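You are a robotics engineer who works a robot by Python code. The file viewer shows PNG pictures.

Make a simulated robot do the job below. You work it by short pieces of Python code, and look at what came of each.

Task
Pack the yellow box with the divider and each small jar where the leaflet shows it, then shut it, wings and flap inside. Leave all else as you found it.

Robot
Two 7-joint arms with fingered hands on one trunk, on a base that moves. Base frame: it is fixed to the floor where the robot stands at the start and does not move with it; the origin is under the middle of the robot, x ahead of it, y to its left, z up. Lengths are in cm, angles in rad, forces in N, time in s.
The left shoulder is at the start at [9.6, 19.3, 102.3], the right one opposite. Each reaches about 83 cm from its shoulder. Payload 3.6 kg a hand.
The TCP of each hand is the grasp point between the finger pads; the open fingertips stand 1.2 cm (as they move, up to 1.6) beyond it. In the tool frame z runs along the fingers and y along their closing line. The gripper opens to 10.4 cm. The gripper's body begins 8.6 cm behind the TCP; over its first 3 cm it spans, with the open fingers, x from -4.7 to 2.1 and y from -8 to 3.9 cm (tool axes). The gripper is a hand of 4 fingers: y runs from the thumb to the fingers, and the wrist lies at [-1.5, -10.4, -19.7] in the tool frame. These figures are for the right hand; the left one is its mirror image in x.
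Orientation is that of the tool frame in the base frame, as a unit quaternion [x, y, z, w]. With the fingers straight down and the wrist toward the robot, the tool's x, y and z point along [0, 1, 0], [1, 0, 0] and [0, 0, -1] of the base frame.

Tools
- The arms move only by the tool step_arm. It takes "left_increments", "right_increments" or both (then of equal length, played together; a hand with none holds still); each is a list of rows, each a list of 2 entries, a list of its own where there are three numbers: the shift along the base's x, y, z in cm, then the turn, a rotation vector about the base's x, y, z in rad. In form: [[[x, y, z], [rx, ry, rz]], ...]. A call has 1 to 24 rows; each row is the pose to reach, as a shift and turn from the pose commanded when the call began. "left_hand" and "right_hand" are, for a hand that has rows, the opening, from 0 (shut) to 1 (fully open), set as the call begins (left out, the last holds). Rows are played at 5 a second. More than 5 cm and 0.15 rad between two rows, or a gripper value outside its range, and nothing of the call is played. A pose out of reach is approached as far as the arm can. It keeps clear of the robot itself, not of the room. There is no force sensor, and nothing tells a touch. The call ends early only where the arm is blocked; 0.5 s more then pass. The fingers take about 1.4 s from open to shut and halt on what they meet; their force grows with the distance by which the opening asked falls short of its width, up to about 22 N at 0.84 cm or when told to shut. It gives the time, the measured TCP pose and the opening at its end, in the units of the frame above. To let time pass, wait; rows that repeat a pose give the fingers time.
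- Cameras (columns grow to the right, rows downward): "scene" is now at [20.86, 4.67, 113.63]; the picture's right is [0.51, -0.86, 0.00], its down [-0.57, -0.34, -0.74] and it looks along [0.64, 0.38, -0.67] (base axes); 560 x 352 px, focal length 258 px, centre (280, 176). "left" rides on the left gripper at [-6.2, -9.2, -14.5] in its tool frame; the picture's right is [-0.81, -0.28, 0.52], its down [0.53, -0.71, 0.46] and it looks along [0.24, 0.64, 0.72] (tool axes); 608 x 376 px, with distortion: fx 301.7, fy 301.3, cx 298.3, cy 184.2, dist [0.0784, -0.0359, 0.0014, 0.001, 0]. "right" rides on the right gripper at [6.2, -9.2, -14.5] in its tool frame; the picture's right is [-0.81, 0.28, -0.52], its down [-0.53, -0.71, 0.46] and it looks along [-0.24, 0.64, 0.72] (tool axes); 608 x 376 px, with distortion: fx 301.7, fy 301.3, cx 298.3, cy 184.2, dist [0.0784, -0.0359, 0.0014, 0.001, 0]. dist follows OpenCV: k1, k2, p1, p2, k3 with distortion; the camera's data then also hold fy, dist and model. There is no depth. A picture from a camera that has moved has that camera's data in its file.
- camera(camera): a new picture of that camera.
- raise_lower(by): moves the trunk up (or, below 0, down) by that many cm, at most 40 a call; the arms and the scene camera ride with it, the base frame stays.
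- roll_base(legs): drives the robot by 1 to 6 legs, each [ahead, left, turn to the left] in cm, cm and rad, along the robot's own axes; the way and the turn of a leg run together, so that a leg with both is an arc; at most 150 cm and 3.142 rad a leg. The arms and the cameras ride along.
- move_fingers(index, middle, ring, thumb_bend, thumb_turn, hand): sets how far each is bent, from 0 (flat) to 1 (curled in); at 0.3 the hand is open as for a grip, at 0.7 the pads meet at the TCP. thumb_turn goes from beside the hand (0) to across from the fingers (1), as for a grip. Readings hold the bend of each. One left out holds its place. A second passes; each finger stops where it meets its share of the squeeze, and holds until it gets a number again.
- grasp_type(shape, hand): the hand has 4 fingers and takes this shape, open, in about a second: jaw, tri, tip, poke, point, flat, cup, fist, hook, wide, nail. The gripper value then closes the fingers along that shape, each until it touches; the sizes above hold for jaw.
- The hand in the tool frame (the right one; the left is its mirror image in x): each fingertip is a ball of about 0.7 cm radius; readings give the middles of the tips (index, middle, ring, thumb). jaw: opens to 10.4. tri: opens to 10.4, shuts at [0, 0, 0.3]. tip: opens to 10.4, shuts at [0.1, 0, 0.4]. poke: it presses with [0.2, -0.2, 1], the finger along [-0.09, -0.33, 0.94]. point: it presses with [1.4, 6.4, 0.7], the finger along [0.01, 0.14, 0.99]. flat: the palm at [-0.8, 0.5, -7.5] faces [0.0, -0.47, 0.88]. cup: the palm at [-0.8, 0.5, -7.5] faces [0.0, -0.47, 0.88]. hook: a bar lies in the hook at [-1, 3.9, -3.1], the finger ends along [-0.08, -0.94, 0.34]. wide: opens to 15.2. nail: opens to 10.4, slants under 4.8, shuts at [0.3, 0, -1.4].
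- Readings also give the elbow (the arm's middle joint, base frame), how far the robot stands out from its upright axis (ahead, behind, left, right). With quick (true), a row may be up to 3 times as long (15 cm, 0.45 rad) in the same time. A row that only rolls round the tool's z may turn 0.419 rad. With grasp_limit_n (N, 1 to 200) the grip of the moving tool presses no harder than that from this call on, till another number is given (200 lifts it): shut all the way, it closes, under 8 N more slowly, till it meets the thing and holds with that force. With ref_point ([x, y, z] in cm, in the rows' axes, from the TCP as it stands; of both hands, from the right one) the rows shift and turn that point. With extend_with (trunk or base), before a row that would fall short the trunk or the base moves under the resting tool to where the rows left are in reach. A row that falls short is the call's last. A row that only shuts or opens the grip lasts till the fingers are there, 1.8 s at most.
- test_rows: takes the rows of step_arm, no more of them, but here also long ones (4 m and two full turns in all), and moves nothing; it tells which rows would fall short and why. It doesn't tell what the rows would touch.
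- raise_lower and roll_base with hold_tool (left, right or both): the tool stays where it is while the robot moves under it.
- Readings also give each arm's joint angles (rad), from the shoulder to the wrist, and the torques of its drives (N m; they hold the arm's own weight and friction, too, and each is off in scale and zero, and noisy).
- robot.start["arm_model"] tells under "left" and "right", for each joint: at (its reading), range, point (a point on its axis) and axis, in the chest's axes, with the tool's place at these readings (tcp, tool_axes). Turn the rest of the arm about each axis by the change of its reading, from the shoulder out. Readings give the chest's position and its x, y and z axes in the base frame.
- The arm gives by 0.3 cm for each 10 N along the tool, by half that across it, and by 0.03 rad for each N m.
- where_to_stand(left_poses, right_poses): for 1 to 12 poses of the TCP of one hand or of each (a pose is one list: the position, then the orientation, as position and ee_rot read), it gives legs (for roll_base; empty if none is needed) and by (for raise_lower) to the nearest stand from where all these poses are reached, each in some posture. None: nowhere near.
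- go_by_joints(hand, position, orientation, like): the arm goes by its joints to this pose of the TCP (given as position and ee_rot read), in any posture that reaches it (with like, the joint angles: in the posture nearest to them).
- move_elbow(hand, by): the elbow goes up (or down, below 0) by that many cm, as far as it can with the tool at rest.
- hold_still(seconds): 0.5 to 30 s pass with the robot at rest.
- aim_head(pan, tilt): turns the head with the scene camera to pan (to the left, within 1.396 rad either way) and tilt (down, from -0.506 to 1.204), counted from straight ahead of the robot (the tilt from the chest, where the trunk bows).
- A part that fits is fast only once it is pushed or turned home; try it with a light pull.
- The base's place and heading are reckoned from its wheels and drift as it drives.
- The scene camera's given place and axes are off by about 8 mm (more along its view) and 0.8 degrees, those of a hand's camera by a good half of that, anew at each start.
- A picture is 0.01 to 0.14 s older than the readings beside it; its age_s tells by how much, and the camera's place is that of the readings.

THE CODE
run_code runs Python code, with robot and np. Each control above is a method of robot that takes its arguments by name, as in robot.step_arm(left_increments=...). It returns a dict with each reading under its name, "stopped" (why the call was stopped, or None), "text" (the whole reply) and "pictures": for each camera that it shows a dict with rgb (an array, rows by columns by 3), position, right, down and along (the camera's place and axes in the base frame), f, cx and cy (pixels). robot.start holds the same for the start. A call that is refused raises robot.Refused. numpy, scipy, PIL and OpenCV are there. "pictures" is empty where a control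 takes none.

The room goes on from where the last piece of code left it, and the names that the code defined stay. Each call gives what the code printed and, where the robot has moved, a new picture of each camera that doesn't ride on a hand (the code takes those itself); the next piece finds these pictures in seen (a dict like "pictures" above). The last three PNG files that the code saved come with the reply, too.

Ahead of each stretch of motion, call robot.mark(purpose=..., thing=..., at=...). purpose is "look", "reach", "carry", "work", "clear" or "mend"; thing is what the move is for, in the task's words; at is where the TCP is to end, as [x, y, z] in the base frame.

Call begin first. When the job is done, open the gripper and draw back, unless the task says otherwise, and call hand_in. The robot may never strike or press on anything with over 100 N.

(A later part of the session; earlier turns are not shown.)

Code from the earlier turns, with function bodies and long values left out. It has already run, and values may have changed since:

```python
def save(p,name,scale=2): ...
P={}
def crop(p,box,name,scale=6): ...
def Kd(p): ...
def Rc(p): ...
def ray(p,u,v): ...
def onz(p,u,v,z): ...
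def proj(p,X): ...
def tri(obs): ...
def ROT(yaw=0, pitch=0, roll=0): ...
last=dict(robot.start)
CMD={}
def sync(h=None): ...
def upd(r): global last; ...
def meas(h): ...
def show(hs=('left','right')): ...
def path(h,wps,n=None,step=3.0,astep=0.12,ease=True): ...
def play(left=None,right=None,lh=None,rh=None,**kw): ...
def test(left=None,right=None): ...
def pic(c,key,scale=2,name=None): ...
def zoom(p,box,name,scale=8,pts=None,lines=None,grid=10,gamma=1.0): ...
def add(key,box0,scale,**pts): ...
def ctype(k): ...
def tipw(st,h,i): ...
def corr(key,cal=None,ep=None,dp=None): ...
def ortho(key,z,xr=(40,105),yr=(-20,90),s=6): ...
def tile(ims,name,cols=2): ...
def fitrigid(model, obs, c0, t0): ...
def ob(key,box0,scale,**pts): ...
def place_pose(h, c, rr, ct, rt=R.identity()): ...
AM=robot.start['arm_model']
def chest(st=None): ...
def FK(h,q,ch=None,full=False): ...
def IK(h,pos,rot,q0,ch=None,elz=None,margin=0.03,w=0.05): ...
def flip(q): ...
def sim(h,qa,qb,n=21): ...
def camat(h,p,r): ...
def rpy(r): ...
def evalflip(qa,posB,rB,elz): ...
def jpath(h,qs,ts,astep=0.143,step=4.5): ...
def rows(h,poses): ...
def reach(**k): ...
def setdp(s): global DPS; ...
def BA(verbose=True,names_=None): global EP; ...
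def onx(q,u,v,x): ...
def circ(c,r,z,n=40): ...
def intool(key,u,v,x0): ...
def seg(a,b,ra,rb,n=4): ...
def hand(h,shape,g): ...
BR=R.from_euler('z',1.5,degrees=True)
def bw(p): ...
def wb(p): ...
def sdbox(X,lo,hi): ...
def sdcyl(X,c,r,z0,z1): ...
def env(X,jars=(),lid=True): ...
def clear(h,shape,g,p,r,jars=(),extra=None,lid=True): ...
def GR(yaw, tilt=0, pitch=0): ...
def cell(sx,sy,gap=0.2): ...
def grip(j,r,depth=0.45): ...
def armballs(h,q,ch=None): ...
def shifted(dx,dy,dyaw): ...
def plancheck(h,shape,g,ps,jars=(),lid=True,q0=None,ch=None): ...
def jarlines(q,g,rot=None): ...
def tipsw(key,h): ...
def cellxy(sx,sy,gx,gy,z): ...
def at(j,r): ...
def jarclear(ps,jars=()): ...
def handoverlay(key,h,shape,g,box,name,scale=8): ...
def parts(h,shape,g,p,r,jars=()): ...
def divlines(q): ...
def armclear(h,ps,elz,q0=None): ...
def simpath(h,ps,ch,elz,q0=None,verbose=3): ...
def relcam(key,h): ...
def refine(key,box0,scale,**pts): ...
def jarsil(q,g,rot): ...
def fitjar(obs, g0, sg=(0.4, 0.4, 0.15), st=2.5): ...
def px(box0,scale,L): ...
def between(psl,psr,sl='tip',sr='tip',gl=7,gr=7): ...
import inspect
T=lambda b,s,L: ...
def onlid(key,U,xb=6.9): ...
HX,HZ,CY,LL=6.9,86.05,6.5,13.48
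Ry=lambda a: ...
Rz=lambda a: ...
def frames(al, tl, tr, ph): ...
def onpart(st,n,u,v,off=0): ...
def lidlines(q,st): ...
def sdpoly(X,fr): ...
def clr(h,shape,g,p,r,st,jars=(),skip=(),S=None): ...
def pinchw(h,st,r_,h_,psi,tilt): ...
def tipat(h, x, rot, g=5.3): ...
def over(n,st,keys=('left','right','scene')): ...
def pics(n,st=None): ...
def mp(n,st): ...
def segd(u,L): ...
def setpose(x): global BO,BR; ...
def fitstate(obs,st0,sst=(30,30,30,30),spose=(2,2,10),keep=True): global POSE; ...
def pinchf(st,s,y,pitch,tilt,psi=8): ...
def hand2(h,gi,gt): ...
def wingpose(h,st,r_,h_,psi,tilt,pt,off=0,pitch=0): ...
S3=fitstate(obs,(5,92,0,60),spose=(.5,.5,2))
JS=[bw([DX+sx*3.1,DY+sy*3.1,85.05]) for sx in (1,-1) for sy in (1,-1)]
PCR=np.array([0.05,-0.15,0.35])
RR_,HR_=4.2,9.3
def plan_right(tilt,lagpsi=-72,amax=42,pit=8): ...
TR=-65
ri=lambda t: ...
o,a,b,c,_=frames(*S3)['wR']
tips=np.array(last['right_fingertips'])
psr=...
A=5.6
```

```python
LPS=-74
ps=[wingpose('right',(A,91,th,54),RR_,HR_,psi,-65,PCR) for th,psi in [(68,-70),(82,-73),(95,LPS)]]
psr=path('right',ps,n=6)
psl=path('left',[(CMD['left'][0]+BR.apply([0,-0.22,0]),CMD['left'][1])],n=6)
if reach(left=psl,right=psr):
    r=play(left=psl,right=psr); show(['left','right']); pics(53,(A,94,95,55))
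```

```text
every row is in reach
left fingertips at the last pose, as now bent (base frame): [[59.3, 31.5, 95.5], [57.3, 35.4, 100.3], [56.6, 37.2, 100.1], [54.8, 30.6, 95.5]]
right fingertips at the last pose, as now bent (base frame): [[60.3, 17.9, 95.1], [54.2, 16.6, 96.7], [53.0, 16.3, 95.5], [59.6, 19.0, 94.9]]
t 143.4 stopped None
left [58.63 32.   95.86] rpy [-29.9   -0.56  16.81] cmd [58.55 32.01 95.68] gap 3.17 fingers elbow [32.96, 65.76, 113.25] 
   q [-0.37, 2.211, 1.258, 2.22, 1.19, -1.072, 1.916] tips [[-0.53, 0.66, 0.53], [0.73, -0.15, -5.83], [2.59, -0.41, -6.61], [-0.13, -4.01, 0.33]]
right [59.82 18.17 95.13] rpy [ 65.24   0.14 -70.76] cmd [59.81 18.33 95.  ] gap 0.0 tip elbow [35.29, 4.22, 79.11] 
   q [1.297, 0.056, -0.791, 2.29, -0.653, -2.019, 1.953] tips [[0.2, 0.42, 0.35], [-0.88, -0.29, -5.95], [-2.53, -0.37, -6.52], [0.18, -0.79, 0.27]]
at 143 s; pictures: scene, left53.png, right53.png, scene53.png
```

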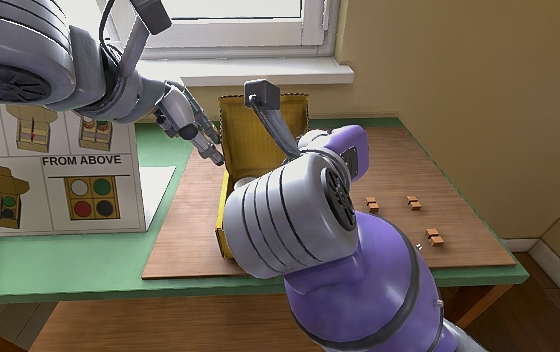

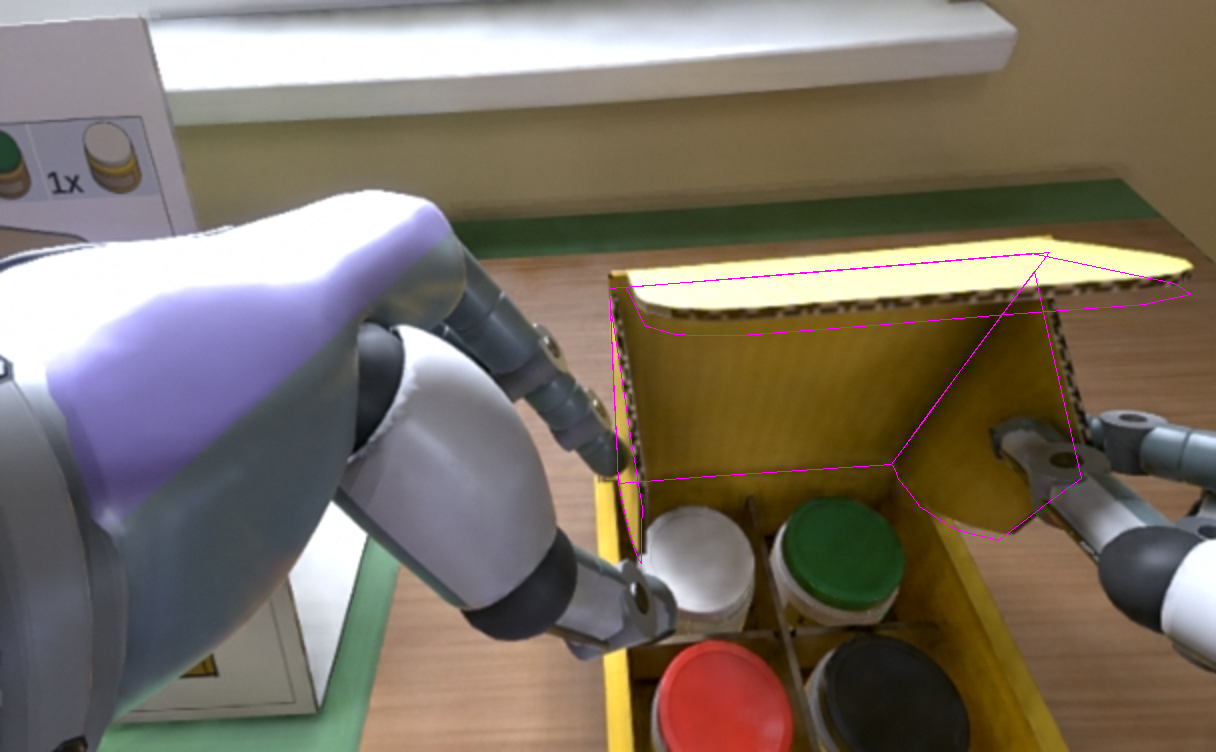

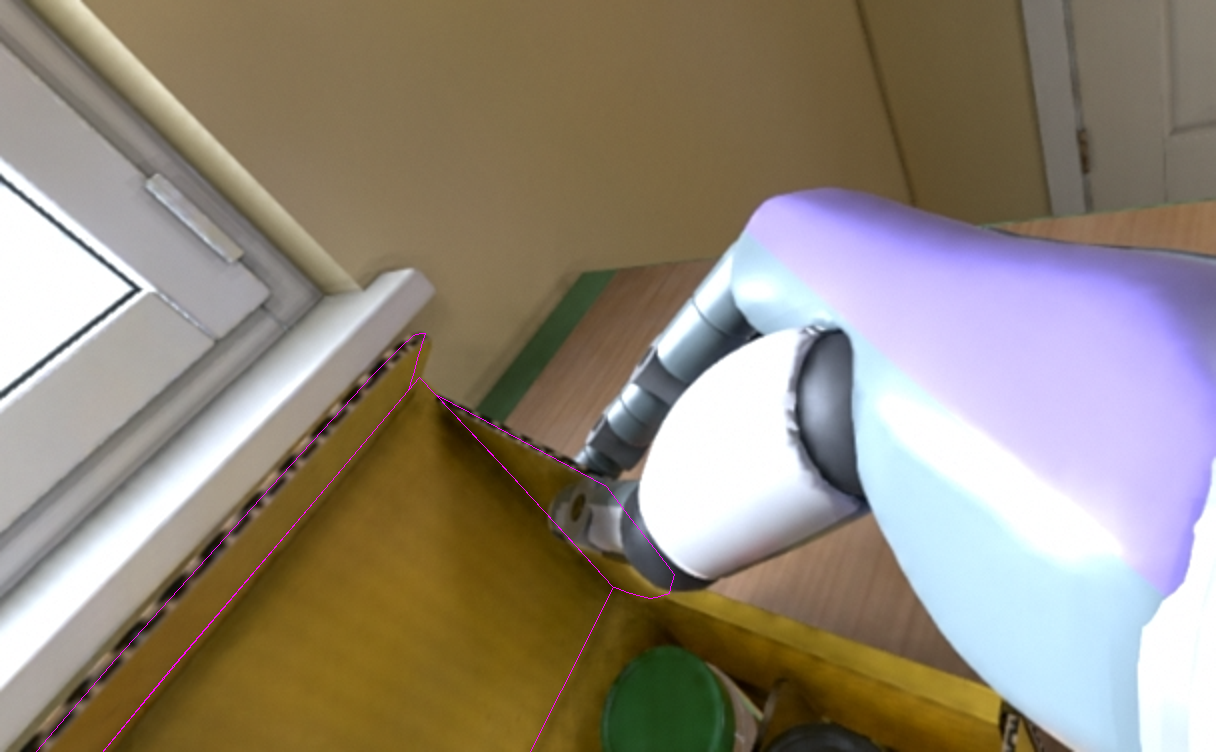

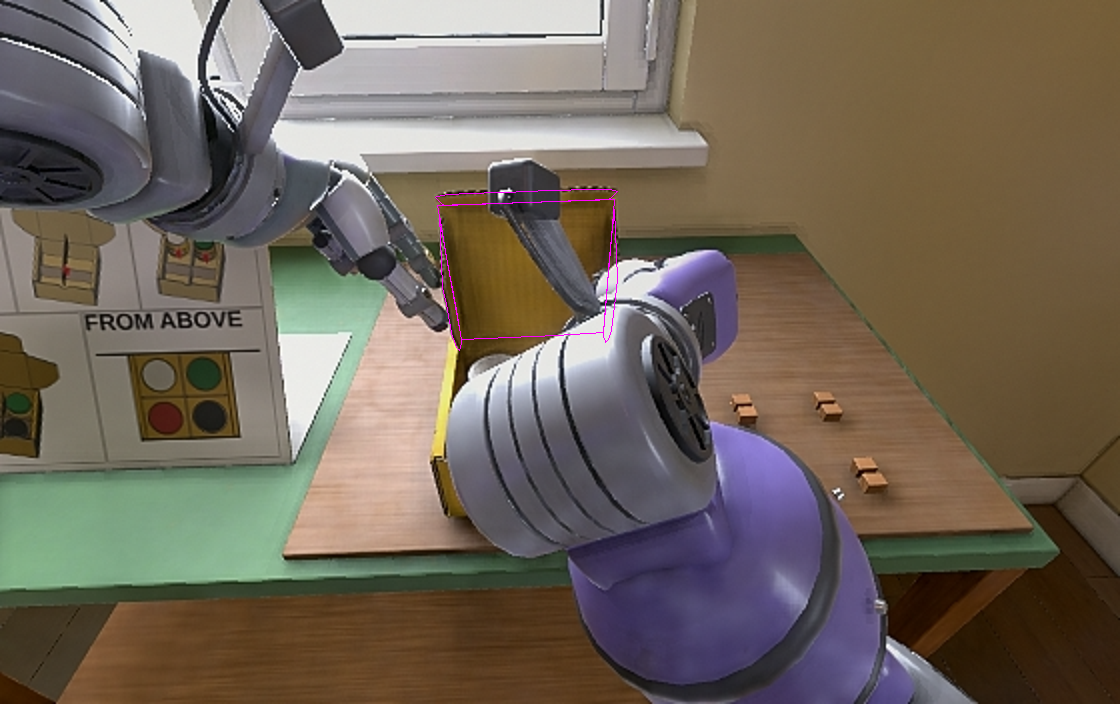

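```python
zoom(P['left53'],(280,100,608,376),'a.png',4,grid=0); zoom(P['right53'],(180,150,540,376),'b.png',3,grid=0)
q=corr('scene50'); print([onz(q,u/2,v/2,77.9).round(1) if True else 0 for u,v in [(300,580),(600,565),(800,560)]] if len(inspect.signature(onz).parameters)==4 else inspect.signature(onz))
print(r['text'])
```

```text
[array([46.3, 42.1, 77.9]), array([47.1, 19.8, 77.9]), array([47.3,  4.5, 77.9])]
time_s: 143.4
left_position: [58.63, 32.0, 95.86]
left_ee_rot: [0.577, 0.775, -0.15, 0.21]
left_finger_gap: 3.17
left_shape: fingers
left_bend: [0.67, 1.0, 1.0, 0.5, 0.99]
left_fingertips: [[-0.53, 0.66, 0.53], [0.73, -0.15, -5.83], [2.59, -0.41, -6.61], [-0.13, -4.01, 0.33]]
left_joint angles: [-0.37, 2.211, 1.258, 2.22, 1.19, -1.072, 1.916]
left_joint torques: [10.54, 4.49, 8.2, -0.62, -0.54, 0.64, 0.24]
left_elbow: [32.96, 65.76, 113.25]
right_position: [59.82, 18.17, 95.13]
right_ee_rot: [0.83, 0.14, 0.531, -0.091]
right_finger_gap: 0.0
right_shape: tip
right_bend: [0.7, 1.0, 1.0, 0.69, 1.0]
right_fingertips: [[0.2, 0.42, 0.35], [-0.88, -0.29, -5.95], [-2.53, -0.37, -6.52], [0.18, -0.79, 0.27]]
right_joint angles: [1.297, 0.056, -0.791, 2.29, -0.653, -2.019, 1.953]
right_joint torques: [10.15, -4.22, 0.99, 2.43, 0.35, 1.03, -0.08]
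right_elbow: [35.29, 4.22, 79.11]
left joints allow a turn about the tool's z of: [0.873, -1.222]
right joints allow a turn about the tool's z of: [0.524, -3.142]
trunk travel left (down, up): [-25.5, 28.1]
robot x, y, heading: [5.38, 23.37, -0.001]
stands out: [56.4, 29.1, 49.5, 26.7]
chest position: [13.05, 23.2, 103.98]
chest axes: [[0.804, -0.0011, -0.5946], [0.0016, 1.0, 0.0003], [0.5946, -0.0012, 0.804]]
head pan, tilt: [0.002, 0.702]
at 143 s; pictures: a.png, b.png
```

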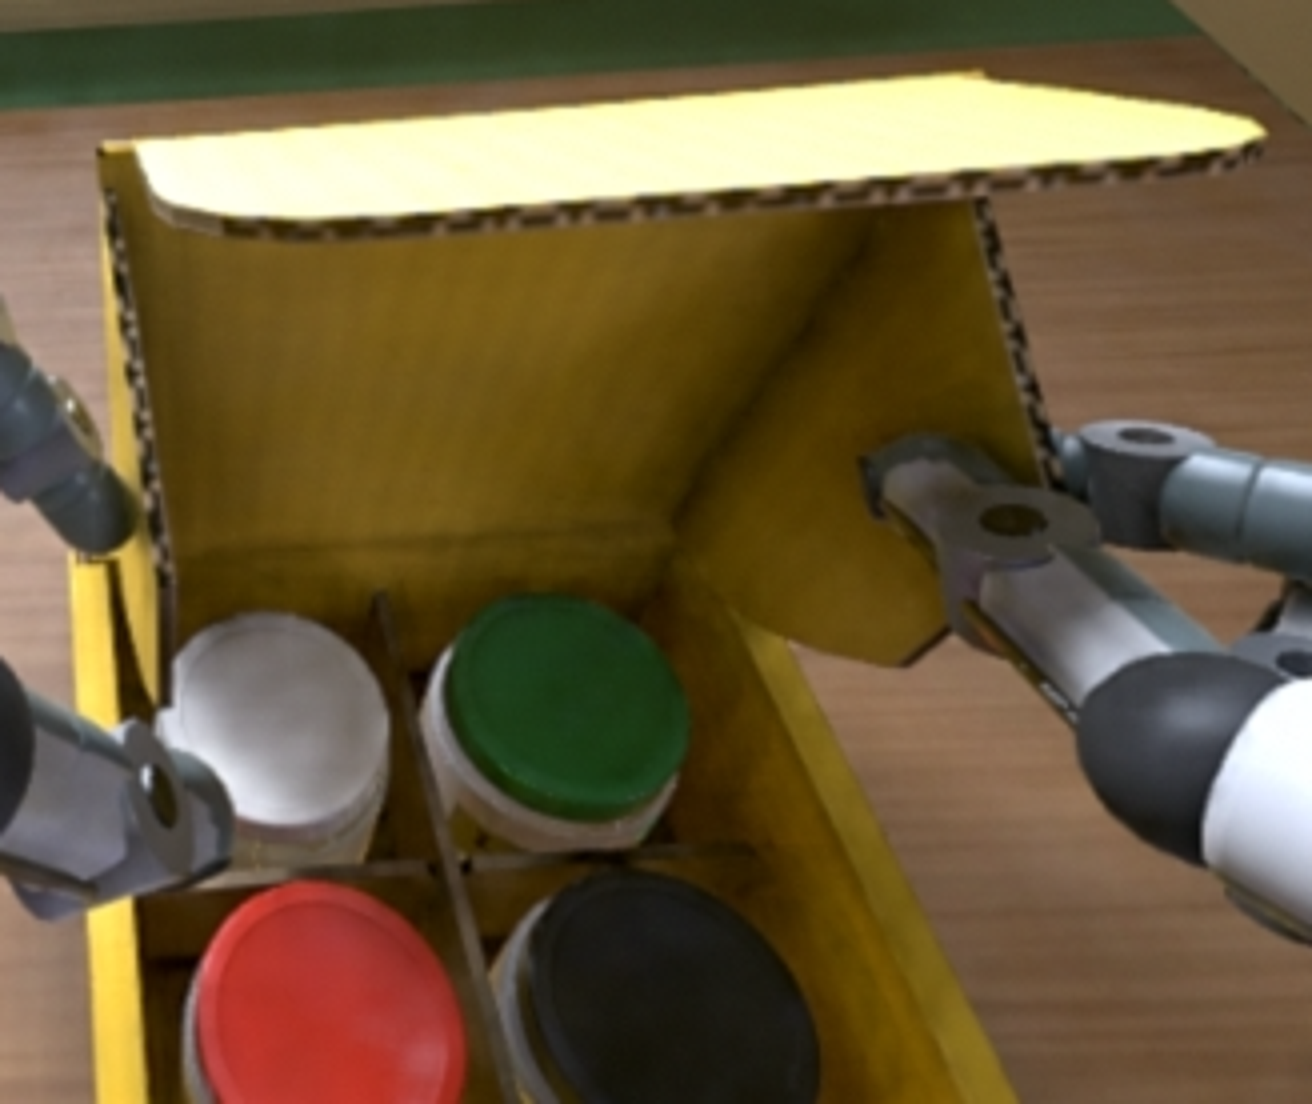

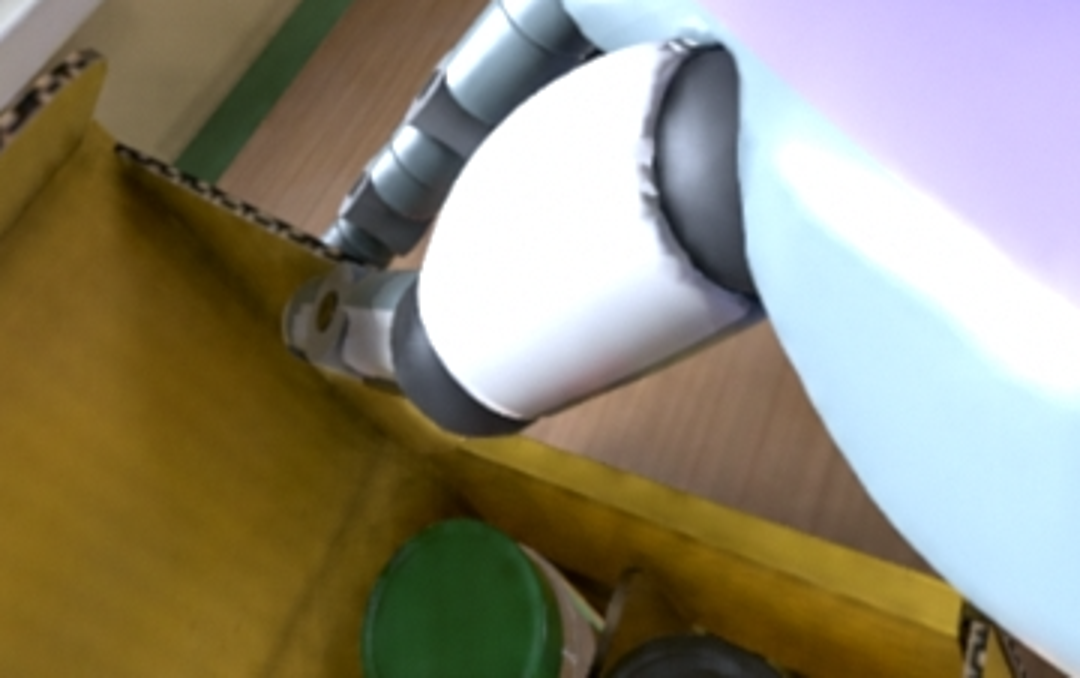

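```python
obs=[('scene53',(0,0),2,dict(wLfo=(432,457.5),fbl=(448,516),flapT=[(470,193),(590,189)])),
('right53',(180,150),3,dict(rootR=(115,148),lidTR=(97,122),wRT=[(200,185),(300,238)],wRfi=(962,640),flapT=[(30,108),(75,65)])),
('left53',(280,100),4,dict(lidTL=(102,150),lidTR=(983,75),wLbo=(68,552),wingL=(166,568),wLT=[(122,270),(145,420)],flapT=[(500,215),(900,188)],wRT=[(985,215),(1045,450)],wingRk=(950,630),wRO=[(905,665),(800,642)],hingeR=(672,522)))]
S4=fitstate(obs,(5,94,93,55),spose=(.3,.3,1))
q=corr('left53'); zoom(P['left53'],(280,100,608,376),'a.png',4,grid=0,lines=[l for l in lidlines(q,S4)]+divlines(q))
for h,n,k in (('left','wL','left53'),('right','wR','right53')):
    o,a,b,c,_=frames(*S4)[n]; print([(np.array([a,b,c])@(t-o)).round(2) for t in tipsw(k,h)])
def rotabout(pose,pt,da,pitch=0,dy=0):
    p,r=pose; H=bw([HX,0,HZ]); x=p+r.apply(pt); x2=H+(BR*Ry(-da)*BR.inv()).apply(x-H)+BR.apply([0,dy,0]); r2=BR*Ry(-pitch)*BR.inv()*r
    return x2-r2.apply(pt),r2
for pit in (0,8,15):
    ps=[rotabout(CMD['right'],PCR,da,pit*da/38) for da in np.linspace(0,38,8)[1:]]
    q=np.array(last['right_joint angles']); 
    for p_,r_ in ps:
        q,e=IK('right',p_,r_,q,margin=-0.01); E=FK('right',q,None,True)[2]
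    print(pit,q.round(2),round(e,2),E[3].round(1),E[5].round(1),robot.test_rows(right_increments=rows('right',ps))['text'].split('\n')[0][:200])
```

```text
pose [-0.58 -1.45  1.55] state [ 4.1 94.2 91.8 56.7]
{('right53', 'lidTR'): [-2.7, -0.7], ('right53', 'wRT'): [0.1, 1.8], ('left53', 'wingRk'): [-10.8, 8.7]}
[array([4.19, 9.95, 0.63]), array([ 8.86, 10.22,  0.3 ])]
[array([4.11, 9.44, 0.43]), array([ 4.56,  9.49, -0.7 ])]
0 [ 1.11  0.12 -0.91  2.4  -0.78 -1.99  2.02] 0.0 [30.5  2.3 75.8] [34.5 21.6 97. ] every row is in reach
8 [ 1.09  0.21 -1.    2.39 -0.86 -1.88  2.18] 0.0 [29.5 -0.3 75.5] [33.7 21.6 94. ] every row is in reach
15 [ 1.05  0.27 -1.05  2.37 -0.96 -1.78  2.31] 0.0 [28.4 -2.  75.3] [33.4 21.6 91.3] every row is in reach
at 143 s; pictures: scene, a.png
```

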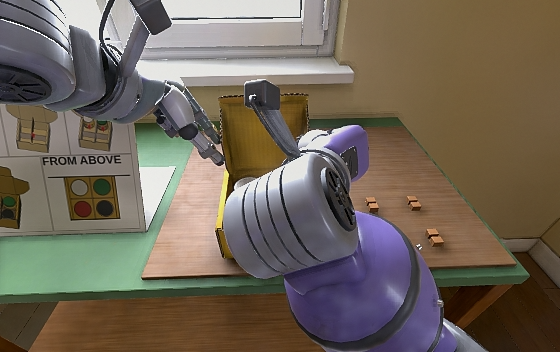

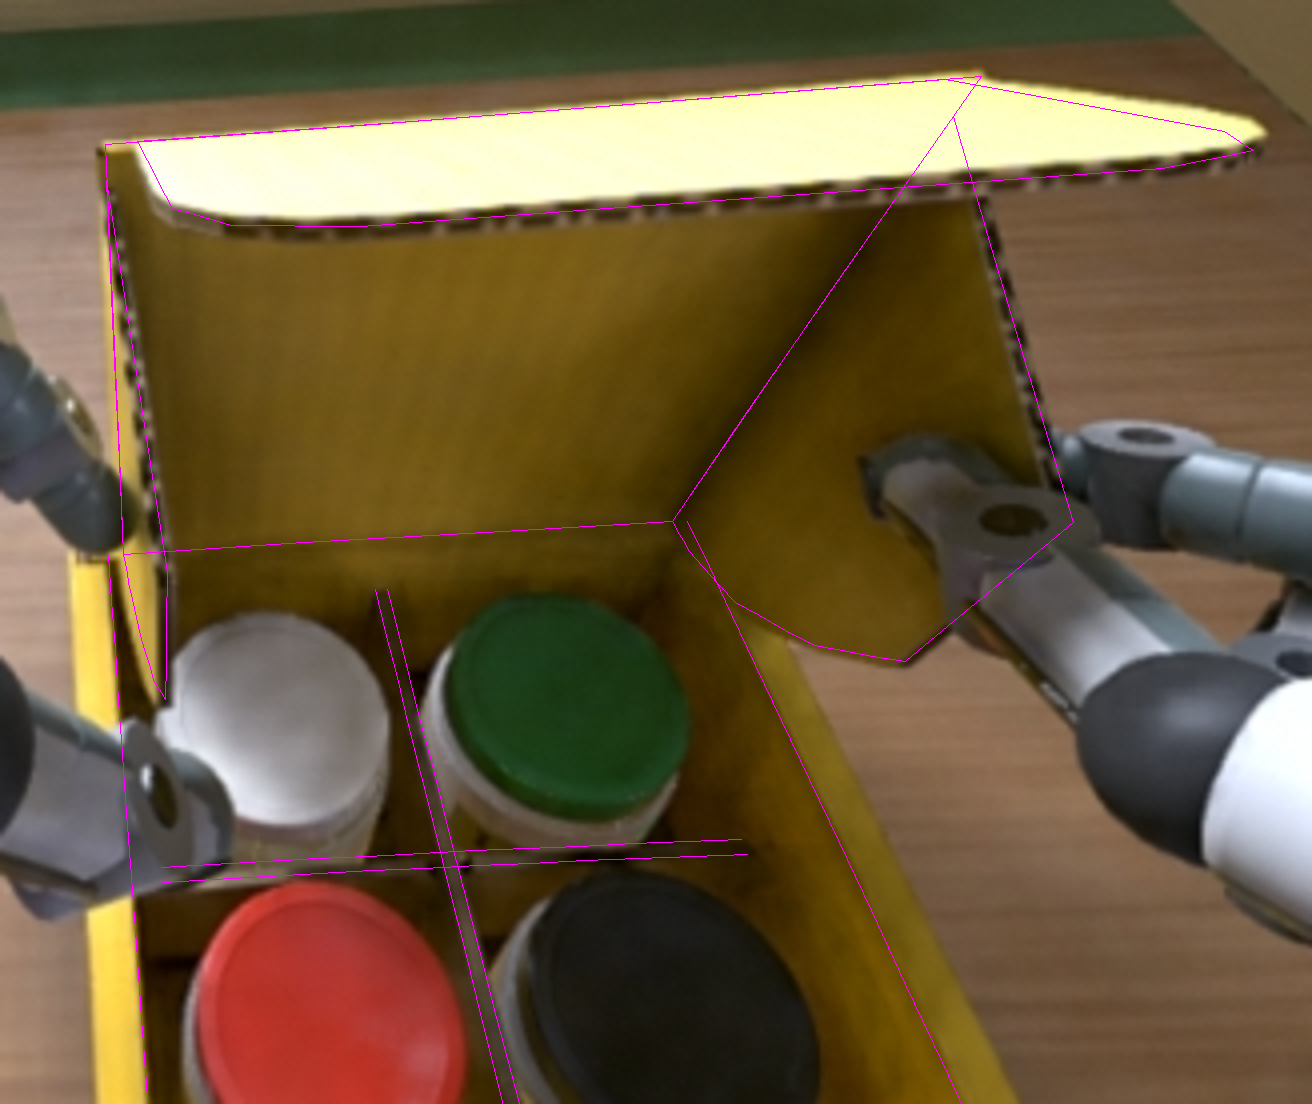

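```python
L0,R0_=CMD['left'],CMD['right']; PIL_=np.array(last['left_fingertips'][0])
def down(das):
    return ([rotabout(L0,PIL_,da,0.15*da,-0.03) for da in das],[rotabout(R0_,PCR,da,0.26*da,0.12*min(1,da/6)) for da in das])
psl,psr=down([2,6,11,16,21])
l2,r2=down([39]); print(clr('left','tip',0.3,*l2[0],(43,94,94,56),JS,skip=[('wL',[0,1])],S=hand2('left',0.3,6.6)),clr('right','tip',0.3,*r2[0],(43,94,94,56),JS,skip=[('wR',range(58))])); between(l2,r2,gl=6,gr=0.3)
if reach(left=psl,right=psr):
    robot.mark(purpose='work',thing='lid of the yellow box, wings inside',at=r2[0][0].tolist())
    r=play(left=psl,right=psr); show(['left','right']); pics(54,(25,94,93.5,56))
```

```text
[(0.79, 'wL', 2), (1.74, 'lid', 6), (1.78, 'flap', 41)] [(1.21, 'wallR', 26), (1.29, 'front', 26), (1.92, 'flap', 42)]
hand to hand 5.28 row 0
every row is in reach
left fingertips at the last pose, as now bent (base frame): [[56.3, 31.3, 93.1], [54.0, 35.1, 97.8], [53.3, 37.0, 97.5], [51.8, 30.4, 92.8]]
right fingertips at the last pose, as now bent (base frame): [[57.4, 18.0, 92.7], [51.2, 16.6, 93.8], [50.2, 16.2, 92.5], [56.9, 19.2, 92.7]]
t 144.8 stopped None
left [55.49 31.73 93.28] rpy [-30.74  -3.26  16.75] cmd [55.5  31.82 93.21] gap 3.12 fingers elbow [32.43, 66.57, 112.17] 
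   q [-0.398, 2.168, 1.223, 2.389, 1.011, -1.103, 2.075] tips [[-0.53, 0.66, 0.53], [0.73, -0.15, -5.83], [2.59, -0.41, -6.61], [-0.13, -4.01, 0.33]]
right [57.   17.93 92.98] rpy [ 70.43  -1.42 -70.83] cmd [56.96 18.3  92.59] gap 0.0 tip elbow [32.16, 2.27, 76.77] 
   q [1.171, 0.131, -0.906, 2.381, -0.791, -1.95, 2.054] tips [[0.2, 0.42, 0.35], [-0.88, -0.29, -5.95], [-2.53, -0.37, -6.52], [0.11, -0.92, 0.32]]
at 145 s; pictures: scene, left54.png, right54.png, scene54.png
```

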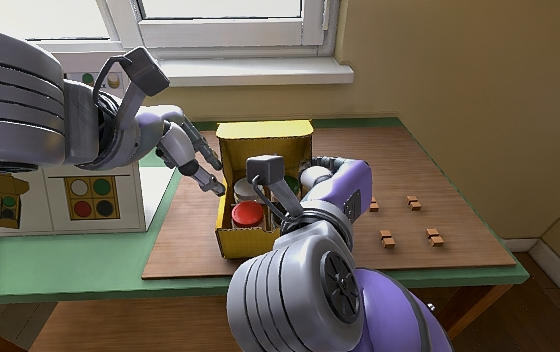

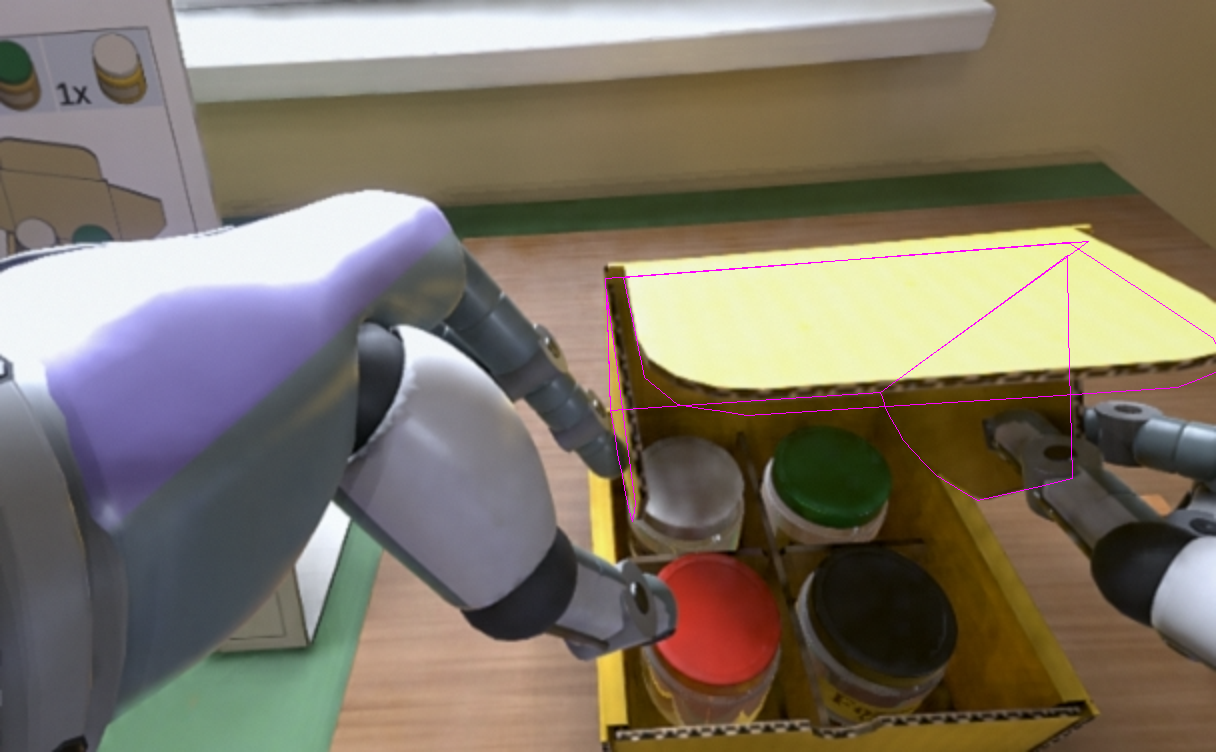

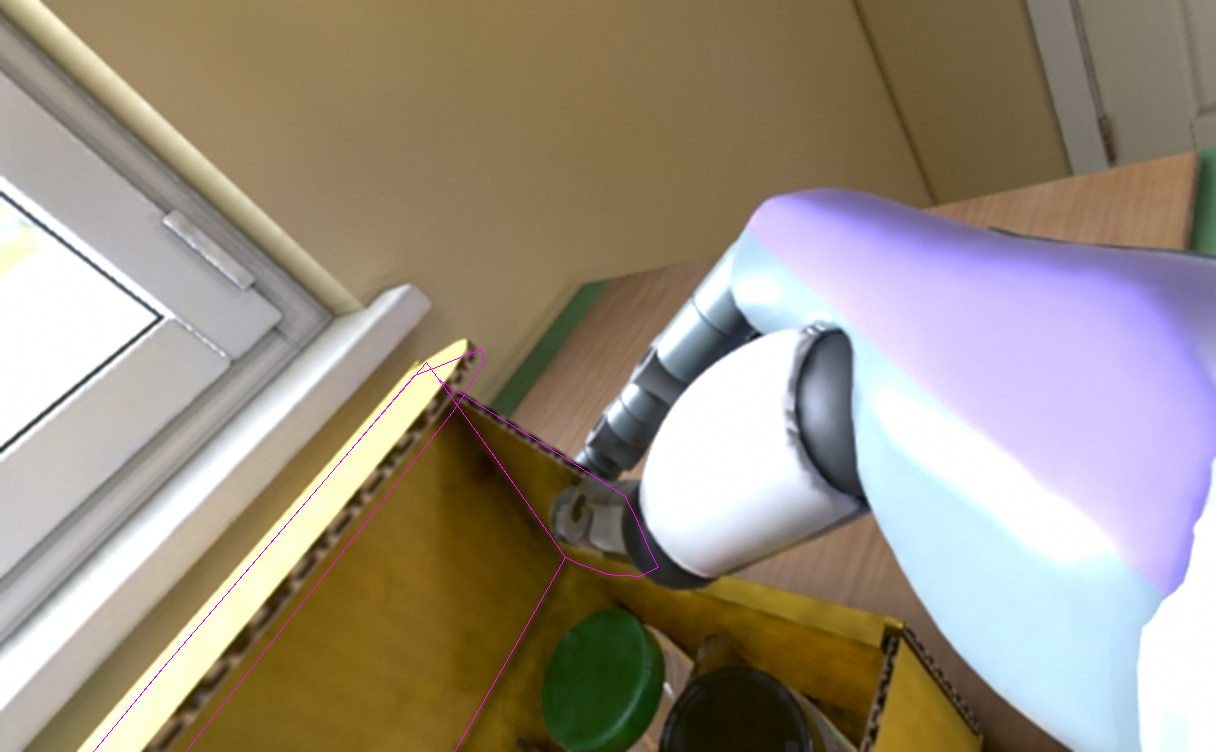

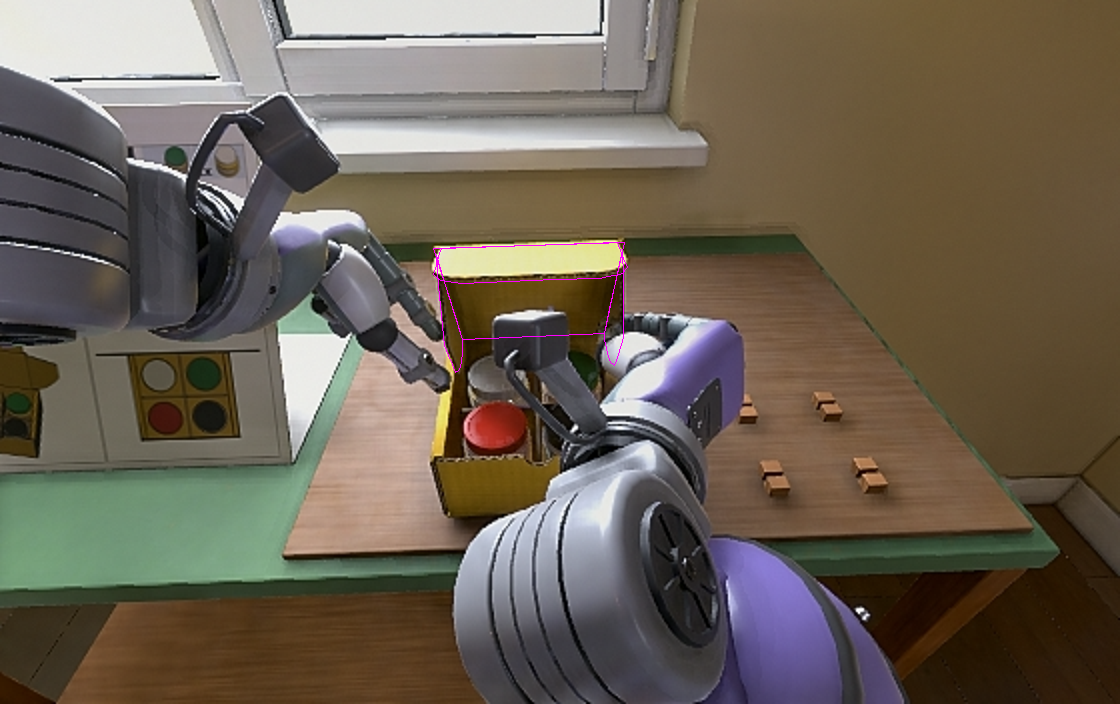

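```python
zoom(P['left54'],(280,180,560,300),'a.png',5,grid=0,gamma=0.6); zoom(P['right54'],(220,190,460,340),'b.png',5,grid=0,gamma=0.6)
for k in ('left54','right54','scene54'): st=P[k]['state']; print(st['right_position'],st['right_joint torques'])
print(P['right53']['state']['right_joint torques'], FK('right',np.array(last['right_joint angles']))[0], CMD['right'][0])
print([FK('right',np.array(P[k]['state']['right_joint angles']),(np.array(P[k]['state']['chest position']),np.array(P[k]['state']['chest axes']).T))[0].round(2) for k in ('right52','right53','right54')])
```

```text
[57.0, 17.93, 92.98] [7.25, -2.74, 0.73, 3.4, 0.3, 0.88, -0.15]
[57.0, 17.93, 92.98] [7.25, -2.74, 0.73, 3.4, 0.3, 0.88, -0.15]
[57.0, 17.93, 92.98] [7.25, -2.74, 0.73, 3.4, 0.3, 0.88, -0.15]
[10.15, -4.22, 0.99, 2.43, 0.35, 1.03, -0.08] [56.91 17.95 92.91] [56.96 18.3  92.59]
[array([60.81, 15.28, 95.18]), array([59.8 , 18.17, 95.08]), array([56.91, 17.95, 92.91])]
at 145 s; pictures: a.png, b.png
```

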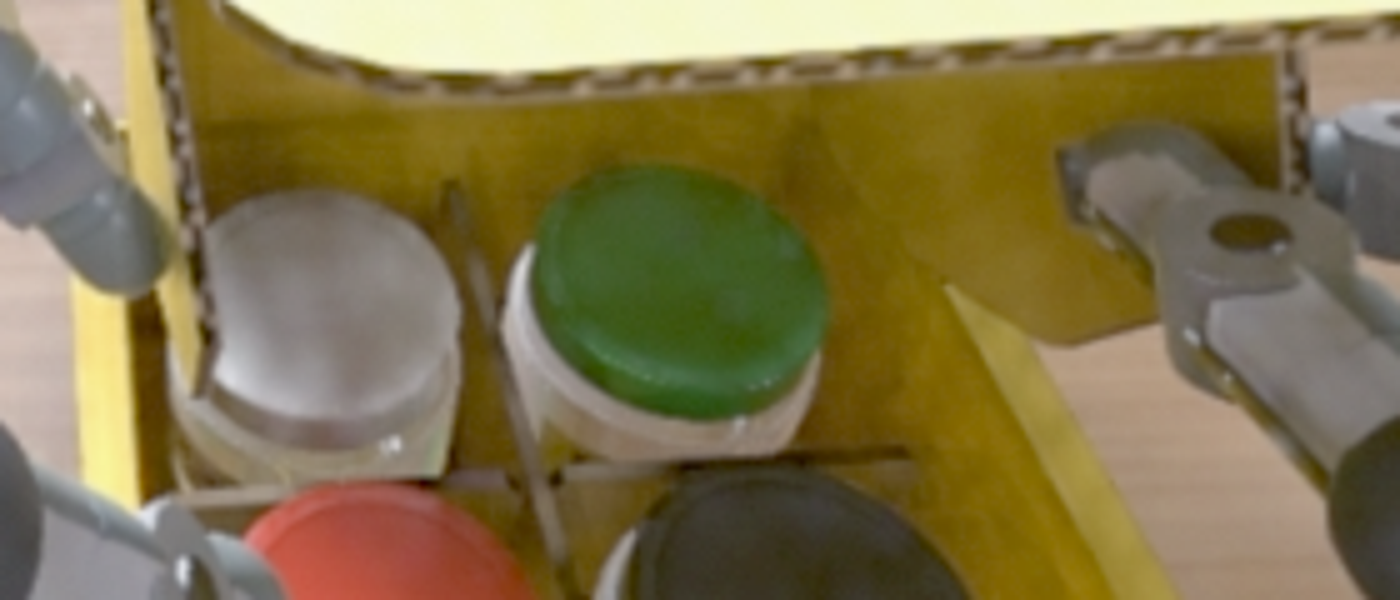

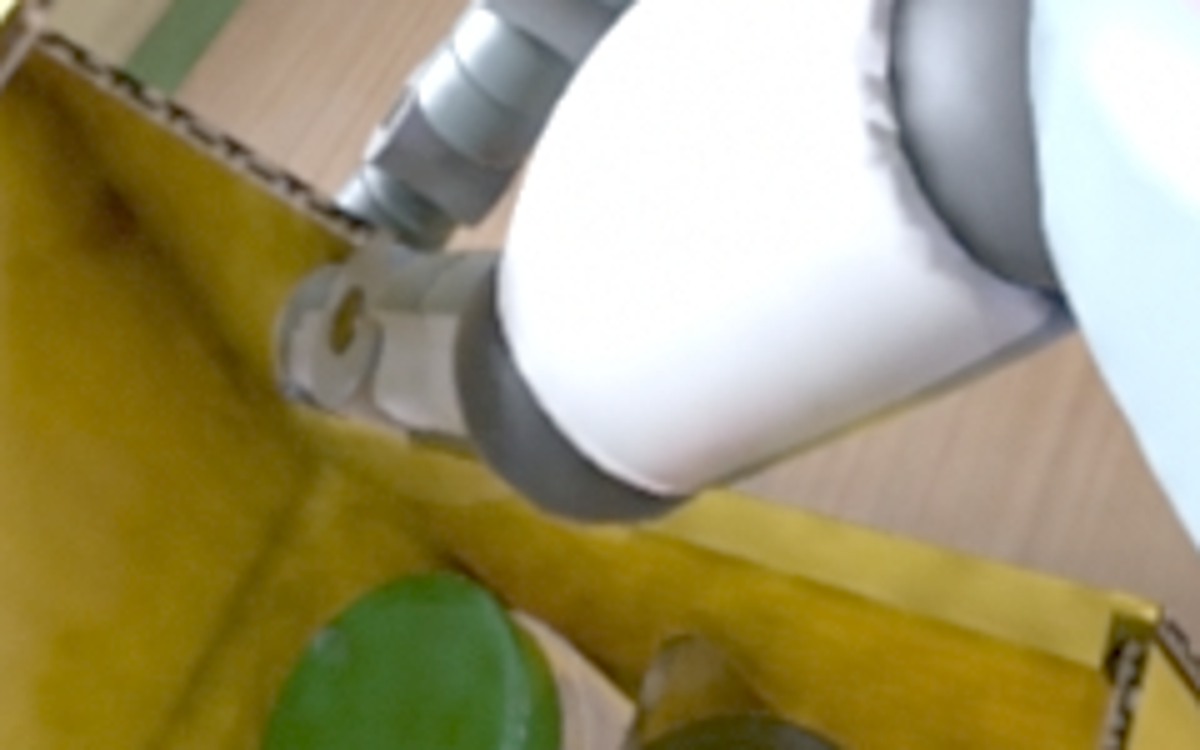

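```python
obs=[('scene54',(0,0),2,dict(wLfo=(432,457.5),fbl=(448,516),lidTL=(434,247),lidTR=(624,240),flapT=[(480,279),(580,276)])),
('right54',(0,0),2,dict(lidTR=(421,361),rootR=(447,388),wRT=[(500,419),(560,454)],wRfi=(881,644),wRfo=(903,622),fbr=(980,733),flapT=[(200,693),(350,505),(430,408)])),
('left54',(0,0),2,dict(lidTL=(606,267),lidTR=(1089,226),wingL=(643,500),wingLk=(639,518),wLT=[(622,360),(634,440)],flapT=[(800,391),(1100,369)],wRT=[(1078,390),(1081,430)],wingRk=(989,498),wRO=[(938,474),(1020,490)],wRfo=(1098,712),notchL=(810,722),notchR=(905,716)))]
S5=fitstate(obs,(24,94,92,56),spose=(.3,.3,1))
q=corr('left54'); zoom(P['left54'],(280,100,608,376),'a.png',4,grid=0,lines=[l for l in lidlines(q,S5)]+divlines(q),gamma=0.7)
for h,n,k in (('left','wL','left54'),('right','wR','right54')):
    o,a,b,c,_=frames(*S5)[n]; print([(np.array([a,b,c])@(t-o)).round(2) for t in tipsw(k,h)])
```

```text
pose [-0.55 -1.48  1.86] state [24.5 95.  92.3 54.3]
{('right54', 'rootR'): [-4.7, -3.8], ('right54', 'wRfi'): [-1.7, -0.1], ('right54', 'fbr'): [0.6, 2.5], ('left54', 'lidTL'): [1.3, 1.9], ('left54', 'lidTR'): [1.2, 2.3], ('left54', 'wRO'): [2.8, 2.0], ('left54', 'notchR'): [-11.4, 1.7]}
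[array([4.37, 9.79, 0.64]), array([ 8.76, 11.43,  0.38])]
[array([4.08, 9.57, 0.51]), array([ 4.56,  9.64, -0.74])]
at 145 s; pictures: a.png
```

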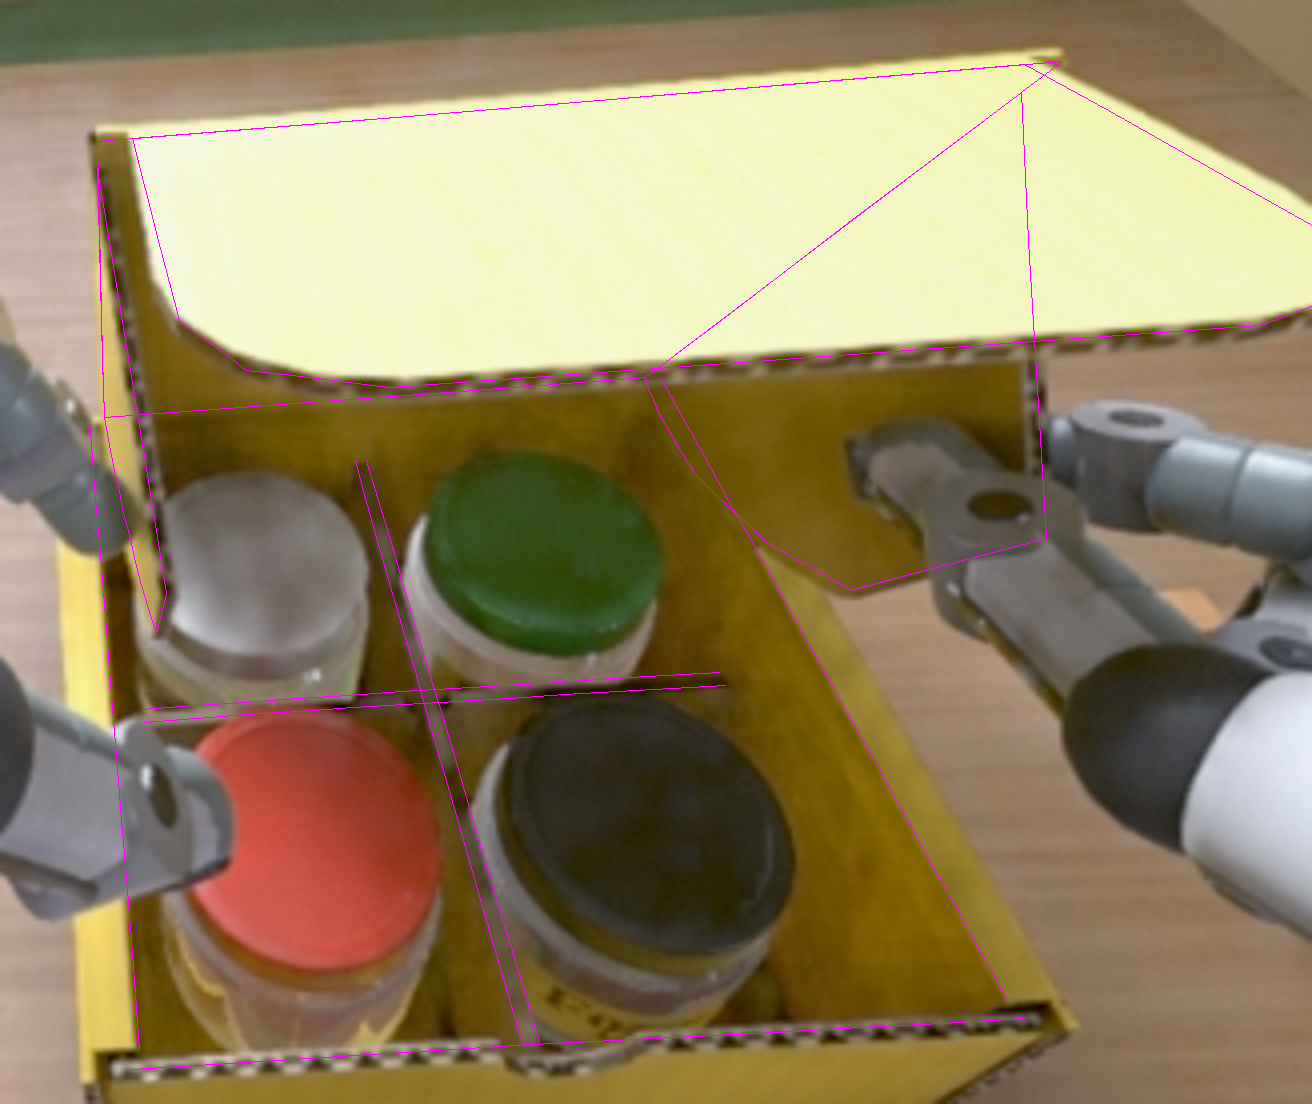

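```python
das=[23.5,28,33,38,41]
psl=[rotabout(L0,PIL_,da,0.15*da,-0.03) for da in das]; psr=[rotabout(R0_,PCR,da,0.24*da,0.16) for da in das]
print(clr('left','tip',0.3,*psl[-1],(45,94,94,55),JS,skip=[('wL',[0,1])],S=hand2('left',0.3,6.6)),clr('right','tip',0.3,*psr[-1],(45,94,94,55),JS,skip=[('wR',range(58))]))
if reach(left=psl,right=psr):
    r=play(left=psl,right=psr); show(['left','right']); pics(55,(45,95,92.5,55))
```

```text
[(0.8, 'wL', 2), (1.72, 'lid', 6), (1.73, 'flap', 41)] [(0.85, 'wallR', 26), (0.93, 'front', 26), (1.76, 'flap', 42)]
every row is in reach
left fingertips at the last pose, as now bent (base frame): [[54.4, 31.2, 89.9], [51.9, 35.0, 94.5], [51.2, 36.8, 94.2], [49.9, 30.3, 89.4]]
right fingertips at the last pose, as now bent (base frame): [[55.7, 17.9, 89.6], [49.4, 16.5, 90.2], [48.5, 16.2, 88.8], [55.1, 19.1, 89.5]]
t 146.3 stopped None
left [53.51 31.74 89.93] rpy [-31.44  -5.97  16.82] cmd [53.58 31.69 90.  ] gap 3.1 fingers elbow [32.56, 67.18, 109.84] 
   q [-0.504, 2.149, 1.199, 2.506, 0.777, -1.161, 2.208] tips [[-0.53, 0.45, 0.56], [0.73, -0.15, -5.83], [2.59, -0.41, -6.61], [-0.13, -4.01, 0.33]]
right [55.07 17.92 89.68] rpy [ 74.82  -2.6  -71.09] cmd [55.24 18.22 89.45] gap 0.0 tip elbow [28.03, -0.38, 74.91] 
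   q [1.033, 0.213, -1.002, 2.389, -0.927, -1.831, 2.201] tips [[0.1, 0.33, 0.39], [-0.88, -0.29, -5.95], [-2.53, -0.37, -6.52], [0.11, -0.92, 0.32]]
at 146 s; pictures: scene, left55.png, right55.png, scene55.png
```

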